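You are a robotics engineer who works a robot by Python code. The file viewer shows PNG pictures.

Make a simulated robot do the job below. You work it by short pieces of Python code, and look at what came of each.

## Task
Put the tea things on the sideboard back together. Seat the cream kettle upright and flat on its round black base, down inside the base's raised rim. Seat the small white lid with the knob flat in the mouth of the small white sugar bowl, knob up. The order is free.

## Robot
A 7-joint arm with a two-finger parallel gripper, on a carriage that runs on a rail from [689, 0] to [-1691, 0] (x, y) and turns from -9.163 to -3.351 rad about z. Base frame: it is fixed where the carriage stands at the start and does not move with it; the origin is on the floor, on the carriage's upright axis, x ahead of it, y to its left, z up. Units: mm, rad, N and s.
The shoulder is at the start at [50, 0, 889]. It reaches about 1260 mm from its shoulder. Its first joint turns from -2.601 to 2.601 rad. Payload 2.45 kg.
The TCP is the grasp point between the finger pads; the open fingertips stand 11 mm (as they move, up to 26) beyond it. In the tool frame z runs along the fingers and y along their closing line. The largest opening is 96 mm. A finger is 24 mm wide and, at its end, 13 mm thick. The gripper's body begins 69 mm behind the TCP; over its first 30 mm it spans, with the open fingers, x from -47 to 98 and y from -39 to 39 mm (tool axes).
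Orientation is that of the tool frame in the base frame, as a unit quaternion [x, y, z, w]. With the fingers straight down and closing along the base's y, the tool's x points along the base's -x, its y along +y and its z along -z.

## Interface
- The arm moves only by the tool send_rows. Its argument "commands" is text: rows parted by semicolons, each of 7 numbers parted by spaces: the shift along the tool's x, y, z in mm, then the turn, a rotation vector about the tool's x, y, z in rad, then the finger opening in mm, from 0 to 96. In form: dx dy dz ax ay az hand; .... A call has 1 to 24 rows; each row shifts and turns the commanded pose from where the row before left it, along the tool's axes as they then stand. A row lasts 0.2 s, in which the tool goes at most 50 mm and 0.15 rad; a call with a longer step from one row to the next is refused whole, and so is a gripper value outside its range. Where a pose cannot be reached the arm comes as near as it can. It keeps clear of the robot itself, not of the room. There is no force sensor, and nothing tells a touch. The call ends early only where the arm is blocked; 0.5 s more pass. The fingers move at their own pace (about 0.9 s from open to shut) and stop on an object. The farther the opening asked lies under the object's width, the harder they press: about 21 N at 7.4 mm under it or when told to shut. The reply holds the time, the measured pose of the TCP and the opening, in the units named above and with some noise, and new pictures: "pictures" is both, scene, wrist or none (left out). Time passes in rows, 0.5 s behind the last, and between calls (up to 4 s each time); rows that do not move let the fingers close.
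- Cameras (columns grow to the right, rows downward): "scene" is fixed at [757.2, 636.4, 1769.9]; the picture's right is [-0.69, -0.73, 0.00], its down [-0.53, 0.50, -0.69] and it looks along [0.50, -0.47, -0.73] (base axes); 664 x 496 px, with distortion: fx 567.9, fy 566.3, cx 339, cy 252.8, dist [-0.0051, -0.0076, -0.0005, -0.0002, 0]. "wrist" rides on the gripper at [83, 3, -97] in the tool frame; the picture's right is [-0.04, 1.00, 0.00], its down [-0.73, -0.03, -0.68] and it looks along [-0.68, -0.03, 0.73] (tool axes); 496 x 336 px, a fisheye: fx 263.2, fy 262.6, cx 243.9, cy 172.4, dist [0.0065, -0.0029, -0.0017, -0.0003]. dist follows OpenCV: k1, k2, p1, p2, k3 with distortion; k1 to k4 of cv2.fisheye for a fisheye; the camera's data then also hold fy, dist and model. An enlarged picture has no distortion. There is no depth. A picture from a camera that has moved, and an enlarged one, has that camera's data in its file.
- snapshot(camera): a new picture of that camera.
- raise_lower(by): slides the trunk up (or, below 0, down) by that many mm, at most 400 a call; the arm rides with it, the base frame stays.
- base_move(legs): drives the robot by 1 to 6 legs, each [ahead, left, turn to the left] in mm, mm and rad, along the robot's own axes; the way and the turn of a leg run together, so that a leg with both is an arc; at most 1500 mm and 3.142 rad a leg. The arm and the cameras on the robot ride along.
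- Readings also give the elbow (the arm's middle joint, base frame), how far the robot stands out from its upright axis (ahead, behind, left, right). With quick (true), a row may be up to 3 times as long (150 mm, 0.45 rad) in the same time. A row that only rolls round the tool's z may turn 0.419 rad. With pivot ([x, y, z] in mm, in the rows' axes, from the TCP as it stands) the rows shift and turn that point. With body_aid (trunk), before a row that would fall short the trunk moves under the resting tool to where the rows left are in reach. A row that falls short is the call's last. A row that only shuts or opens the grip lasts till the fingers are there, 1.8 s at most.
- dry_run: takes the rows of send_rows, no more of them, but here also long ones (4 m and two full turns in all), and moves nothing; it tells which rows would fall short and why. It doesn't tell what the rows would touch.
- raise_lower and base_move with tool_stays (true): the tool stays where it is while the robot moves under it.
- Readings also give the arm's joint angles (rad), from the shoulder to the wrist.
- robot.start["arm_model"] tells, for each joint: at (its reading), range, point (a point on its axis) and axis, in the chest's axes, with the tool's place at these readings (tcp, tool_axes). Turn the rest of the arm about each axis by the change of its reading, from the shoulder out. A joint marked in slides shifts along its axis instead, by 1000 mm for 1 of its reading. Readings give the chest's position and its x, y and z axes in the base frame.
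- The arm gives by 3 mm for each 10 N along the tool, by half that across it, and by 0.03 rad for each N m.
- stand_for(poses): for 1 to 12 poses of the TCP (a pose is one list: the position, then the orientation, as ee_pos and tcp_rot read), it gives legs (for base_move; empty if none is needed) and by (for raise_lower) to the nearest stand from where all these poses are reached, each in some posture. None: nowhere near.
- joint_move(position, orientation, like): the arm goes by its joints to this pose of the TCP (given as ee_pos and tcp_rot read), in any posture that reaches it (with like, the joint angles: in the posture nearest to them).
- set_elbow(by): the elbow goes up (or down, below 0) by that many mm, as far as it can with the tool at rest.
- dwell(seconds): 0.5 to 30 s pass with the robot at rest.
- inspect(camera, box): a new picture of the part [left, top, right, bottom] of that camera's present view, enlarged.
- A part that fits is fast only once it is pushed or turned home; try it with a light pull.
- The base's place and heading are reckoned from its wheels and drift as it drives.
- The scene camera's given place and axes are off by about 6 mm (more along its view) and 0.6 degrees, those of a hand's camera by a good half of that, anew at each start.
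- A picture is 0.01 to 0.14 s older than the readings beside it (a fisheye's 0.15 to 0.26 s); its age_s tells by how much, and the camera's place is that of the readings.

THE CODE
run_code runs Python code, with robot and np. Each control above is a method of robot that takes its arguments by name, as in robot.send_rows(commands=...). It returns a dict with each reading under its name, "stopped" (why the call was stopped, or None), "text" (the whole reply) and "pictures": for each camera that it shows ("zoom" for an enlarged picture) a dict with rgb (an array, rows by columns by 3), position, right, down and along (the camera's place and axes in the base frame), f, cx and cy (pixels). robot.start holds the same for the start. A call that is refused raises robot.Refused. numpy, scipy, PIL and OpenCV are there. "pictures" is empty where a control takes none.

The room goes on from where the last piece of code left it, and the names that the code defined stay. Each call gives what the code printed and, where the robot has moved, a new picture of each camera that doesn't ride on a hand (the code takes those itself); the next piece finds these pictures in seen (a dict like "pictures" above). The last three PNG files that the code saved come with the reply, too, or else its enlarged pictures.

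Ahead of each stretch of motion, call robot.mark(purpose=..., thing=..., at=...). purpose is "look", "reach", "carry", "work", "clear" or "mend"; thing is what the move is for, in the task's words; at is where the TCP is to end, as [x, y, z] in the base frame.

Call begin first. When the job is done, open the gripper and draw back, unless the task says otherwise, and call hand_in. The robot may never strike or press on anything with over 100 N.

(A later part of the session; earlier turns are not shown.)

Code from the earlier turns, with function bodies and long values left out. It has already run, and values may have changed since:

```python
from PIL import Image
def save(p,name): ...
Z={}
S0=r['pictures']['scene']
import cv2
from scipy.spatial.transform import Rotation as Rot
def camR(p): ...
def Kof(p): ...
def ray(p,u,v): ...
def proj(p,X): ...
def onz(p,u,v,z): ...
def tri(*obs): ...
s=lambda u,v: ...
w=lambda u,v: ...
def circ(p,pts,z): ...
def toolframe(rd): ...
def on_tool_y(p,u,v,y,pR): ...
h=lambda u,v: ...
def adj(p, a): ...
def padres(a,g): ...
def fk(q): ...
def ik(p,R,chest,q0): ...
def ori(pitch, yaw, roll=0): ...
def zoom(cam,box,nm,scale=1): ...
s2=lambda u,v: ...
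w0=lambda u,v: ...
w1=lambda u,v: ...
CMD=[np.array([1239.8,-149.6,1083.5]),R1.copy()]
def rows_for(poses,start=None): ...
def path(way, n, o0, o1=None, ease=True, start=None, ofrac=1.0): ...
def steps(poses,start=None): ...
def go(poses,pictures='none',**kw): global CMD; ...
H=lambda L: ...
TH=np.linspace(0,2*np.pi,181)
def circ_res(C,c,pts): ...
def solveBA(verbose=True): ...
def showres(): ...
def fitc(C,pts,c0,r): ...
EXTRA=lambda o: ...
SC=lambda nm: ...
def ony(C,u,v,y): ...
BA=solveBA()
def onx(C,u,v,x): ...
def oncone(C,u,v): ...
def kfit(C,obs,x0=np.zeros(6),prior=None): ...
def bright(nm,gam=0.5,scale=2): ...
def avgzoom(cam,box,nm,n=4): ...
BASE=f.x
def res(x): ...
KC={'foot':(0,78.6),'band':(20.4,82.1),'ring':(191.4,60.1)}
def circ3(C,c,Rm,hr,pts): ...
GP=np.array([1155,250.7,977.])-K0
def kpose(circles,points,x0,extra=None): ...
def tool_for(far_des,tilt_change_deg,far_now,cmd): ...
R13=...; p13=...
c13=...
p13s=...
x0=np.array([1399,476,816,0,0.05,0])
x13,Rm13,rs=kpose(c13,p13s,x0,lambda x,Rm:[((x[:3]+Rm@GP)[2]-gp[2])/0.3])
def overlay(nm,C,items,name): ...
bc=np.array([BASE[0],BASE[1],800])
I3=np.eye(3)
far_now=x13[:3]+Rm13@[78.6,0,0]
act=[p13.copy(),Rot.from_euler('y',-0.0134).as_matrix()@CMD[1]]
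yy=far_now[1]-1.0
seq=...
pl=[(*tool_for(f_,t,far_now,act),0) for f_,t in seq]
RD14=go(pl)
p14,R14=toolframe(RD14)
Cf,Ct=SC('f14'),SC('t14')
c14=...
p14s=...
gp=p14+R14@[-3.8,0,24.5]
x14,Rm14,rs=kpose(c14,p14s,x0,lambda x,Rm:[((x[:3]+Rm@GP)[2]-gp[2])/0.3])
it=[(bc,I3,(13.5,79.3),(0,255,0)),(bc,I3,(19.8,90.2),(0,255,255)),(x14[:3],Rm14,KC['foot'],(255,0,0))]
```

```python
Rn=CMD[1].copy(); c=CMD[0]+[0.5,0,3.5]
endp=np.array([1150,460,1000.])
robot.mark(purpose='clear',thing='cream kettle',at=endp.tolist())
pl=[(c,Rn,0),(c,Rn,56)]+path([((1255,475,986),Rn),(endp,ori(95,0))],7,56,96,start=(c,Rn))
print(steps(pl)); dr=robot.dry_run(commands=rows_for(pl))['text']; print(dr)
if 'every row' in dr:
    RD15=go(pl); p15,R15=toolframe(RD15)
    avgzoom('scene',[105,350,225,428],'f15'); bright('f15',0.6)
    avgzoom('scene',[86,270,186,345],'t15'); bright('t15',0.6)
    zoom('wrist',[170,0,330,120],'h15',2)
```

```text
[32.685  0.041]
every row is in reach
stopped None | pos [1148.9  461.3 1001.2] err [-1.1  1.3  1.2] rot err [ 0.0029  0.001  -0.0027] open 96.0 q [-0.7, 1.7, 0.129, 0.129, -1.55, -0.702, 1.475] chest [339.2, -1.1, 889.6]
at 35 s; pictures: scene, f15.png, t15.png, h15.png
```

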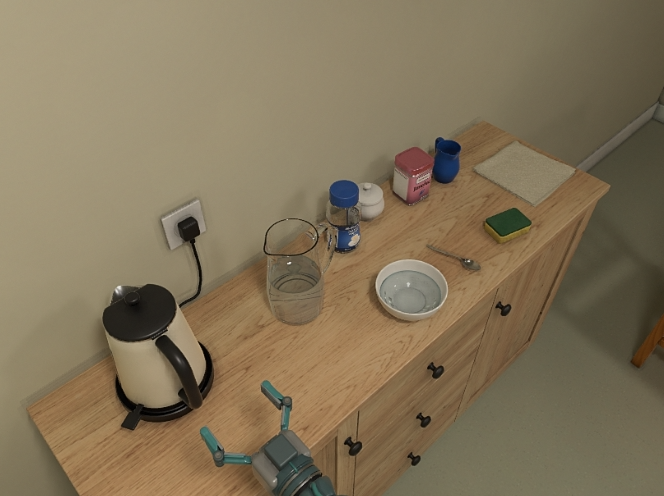

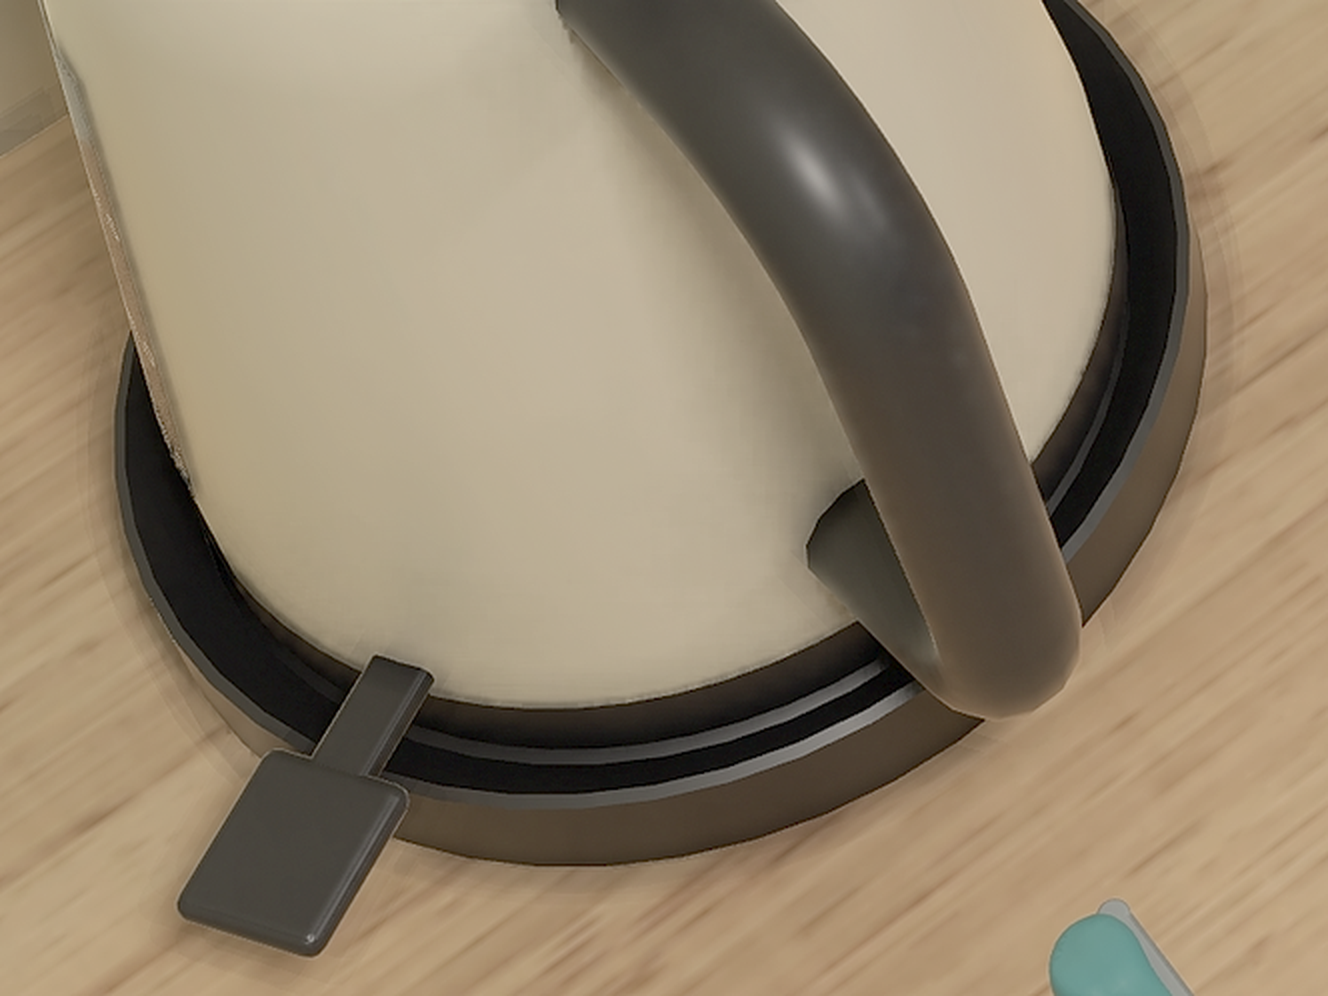

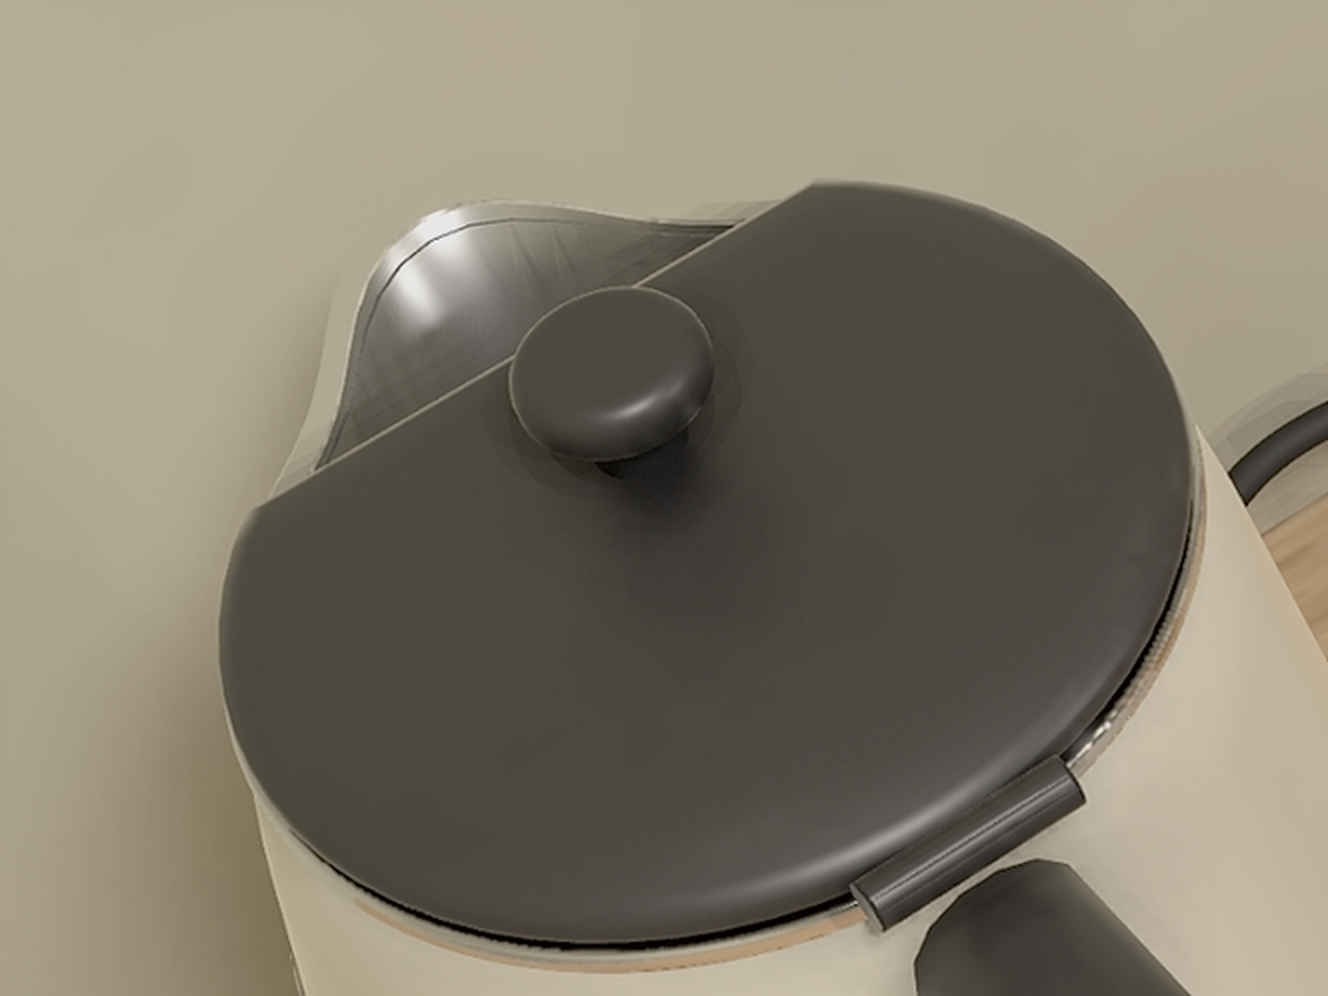

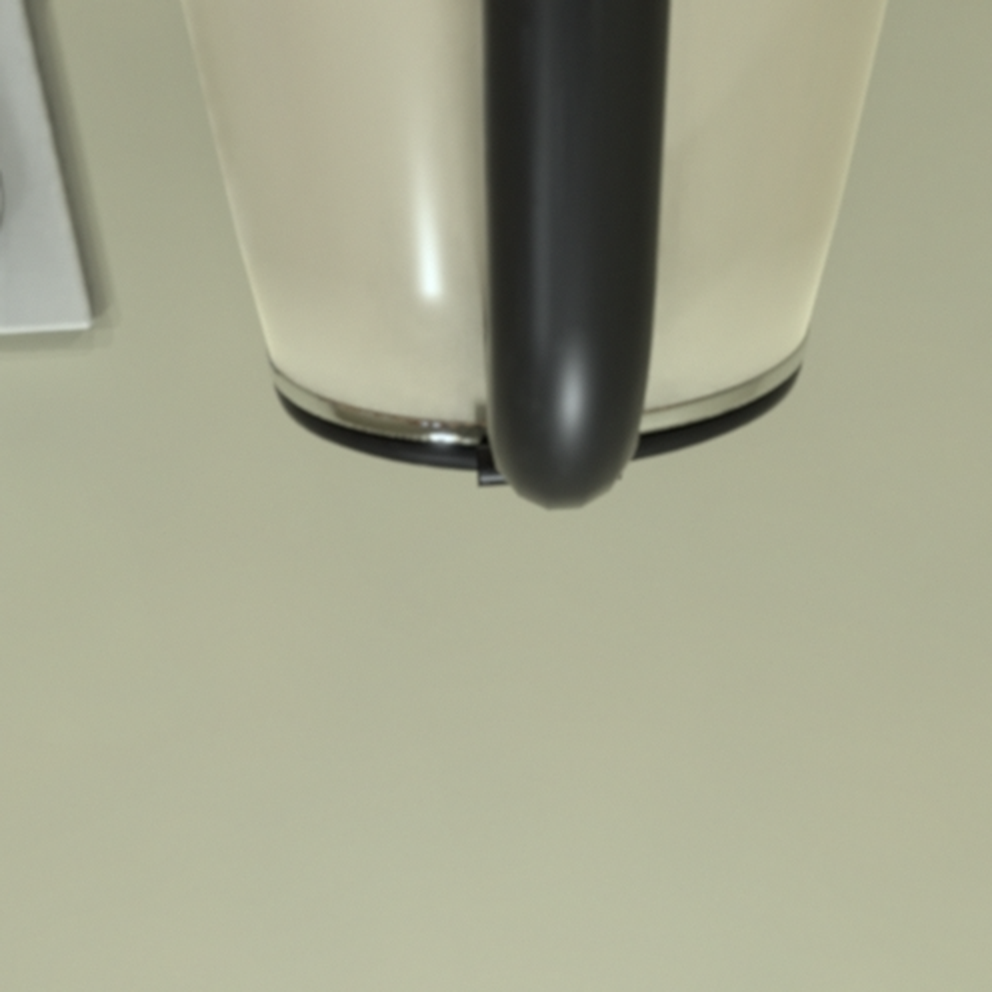

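```python
Cf,Ct,Cw=SC('f15'),SC('t15'),adj(Z['h15'],BA['wrist'])
c15=[(Cf,'foot',H([(410,722),(470,739),(550,749),(640,743),(720,723),(800,692),(875,655),(1052,495),(1095,420)])),
     (Ct,'ring',H([(286,853),(361,911),(451,951),(551,970),(651,970),(751,953),(841,926),(1106,751),(1156,676),(1191,591),(1204,501)])),
     (Cw,'ring',H([(270,362),(310,392),(370,412),(440,422),(650,411),(720,394),(780,366),(805,340)]))]
p15s=[(Ct,'knob',h(612,373)),(Ct,'hn',h(867,909)),(Ct,'hf',h(1073,777)),(Ct,'cn',h(253,511)),(Ct,'cf',h(814,184)),(Cf,'lr',h(373,656)),(Cf,'lt1',h(178,910)),(Cf,'lt2',h(317,953))]
x15,Rm15,rs=kpose(c15,p15s,x0); print(rs.round(1)); print('offset from base centre',(x15[:2]-BASE[:2]).round(1),'foot z',x15[2].round(1),'rim top',BASE[2].round(1),'floor edge',BASE[4].round(1))
S15=robot.snapshot(camera='scene')['pictures']['scene']
d=np.abs(cv2.GaussianBlur(S15['rgb'].astype(np.float32),(3,3),0)-cv2.GaussianBlur(S0['rgb'].astype(np.float32),(3,3),0)).max(2)
Image.fromarray(np.clip(d*5,0,255).astype(np.uint8)).resize((1328,992)).save('diff.png')
zoom('scene',[340,172,400,225],'lidEnd')
zoom('scene',[80,265,250,435],'kEnd')
```

```text
foot centre [1401.   475.4  814. ] rot deg [-0.05  0.15  0.18] far [1479.6  475.7  813.8] near [1322.4  475.2  814.2] grip [1338.4  475.4  991.2] max res 1.7
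[ 0.   0.2  0.5  0.2 -0.8 -1.4 -0.7  1.   1.4  0.5 -0.5 -0.2 -0.2 -0.2 -0.6 -0.4  1.4  0.4 -0.3 -0.4  1.7  0.8 -0.  -0.3 -0.2 -0.4 -0.3 -0.2 -0.1
 -0.1  0.4 -0.9 -1.1 -0.5 -0.1  0.8  0.9  0.2  0.7  0.3 -0.3 -0.3 -0.1 -0. ]
offset from base centre [ 2.2 -0.8] foot z 814.0 rim top 819.8 floor edge 813.5
at 35 s; pictures: diff.png, lidEnd.png, kEnd.png
```

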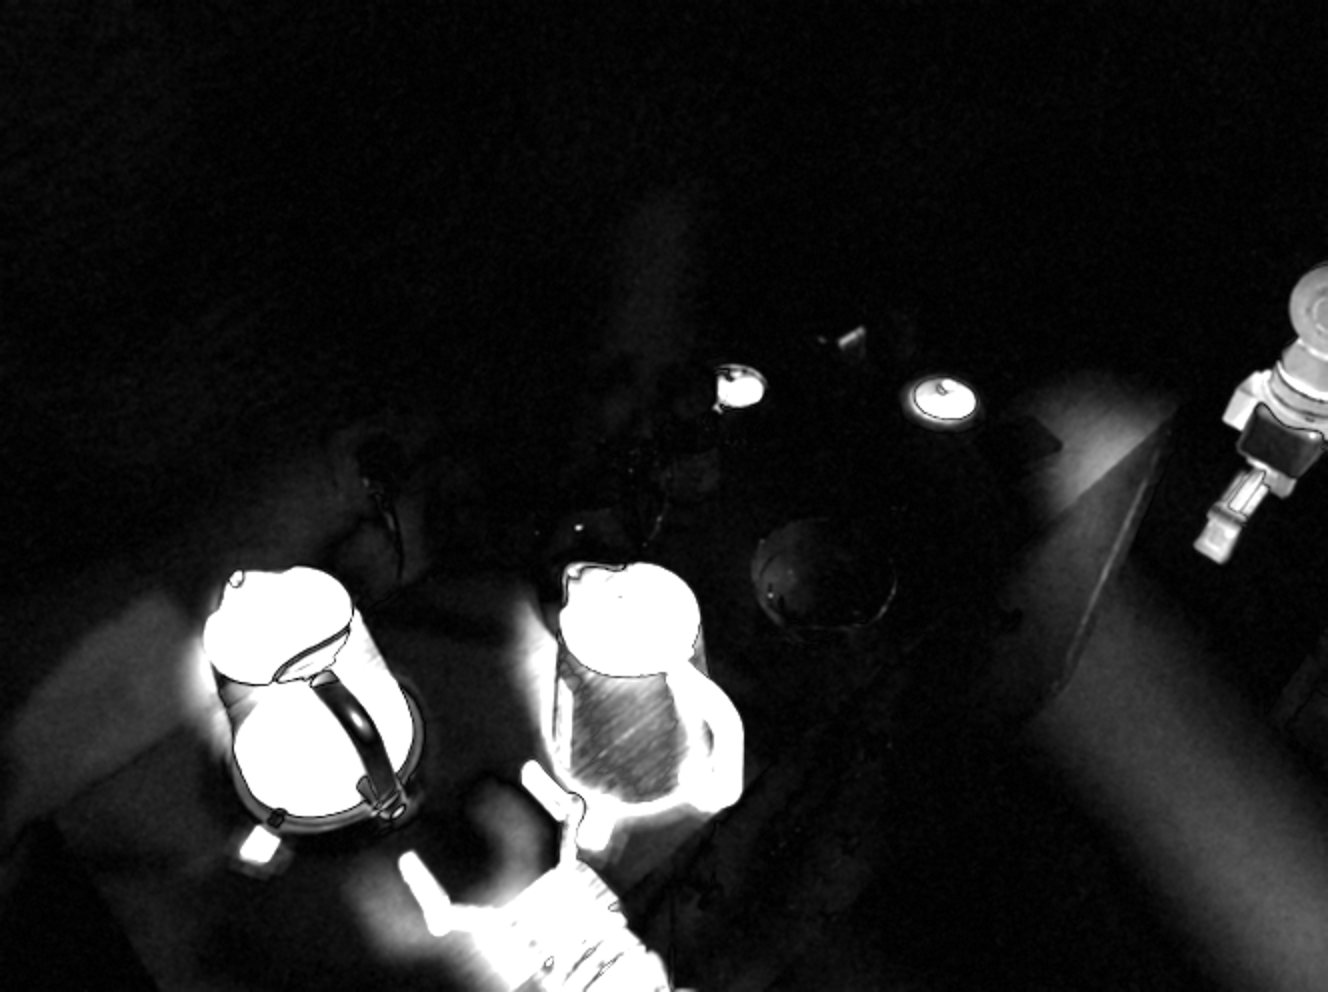

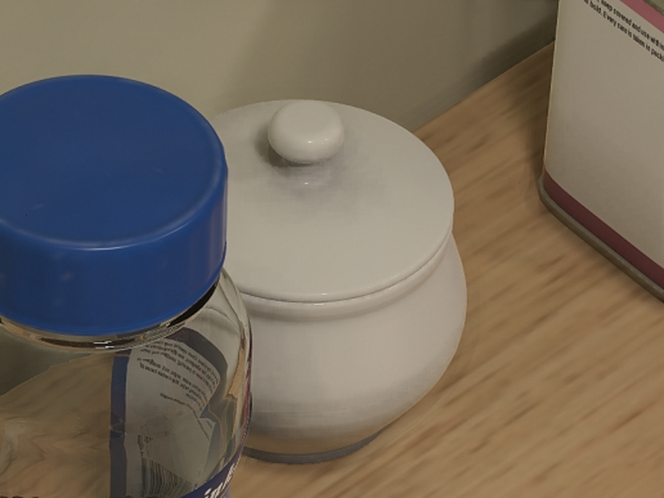

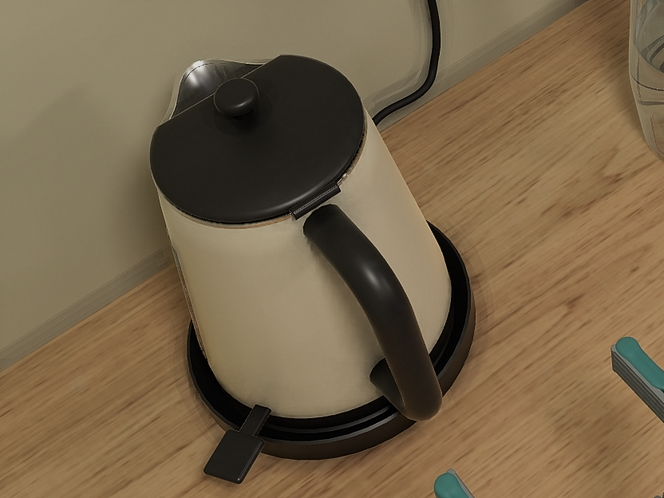

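Request:
hand_in()

```text
Handed in.
```

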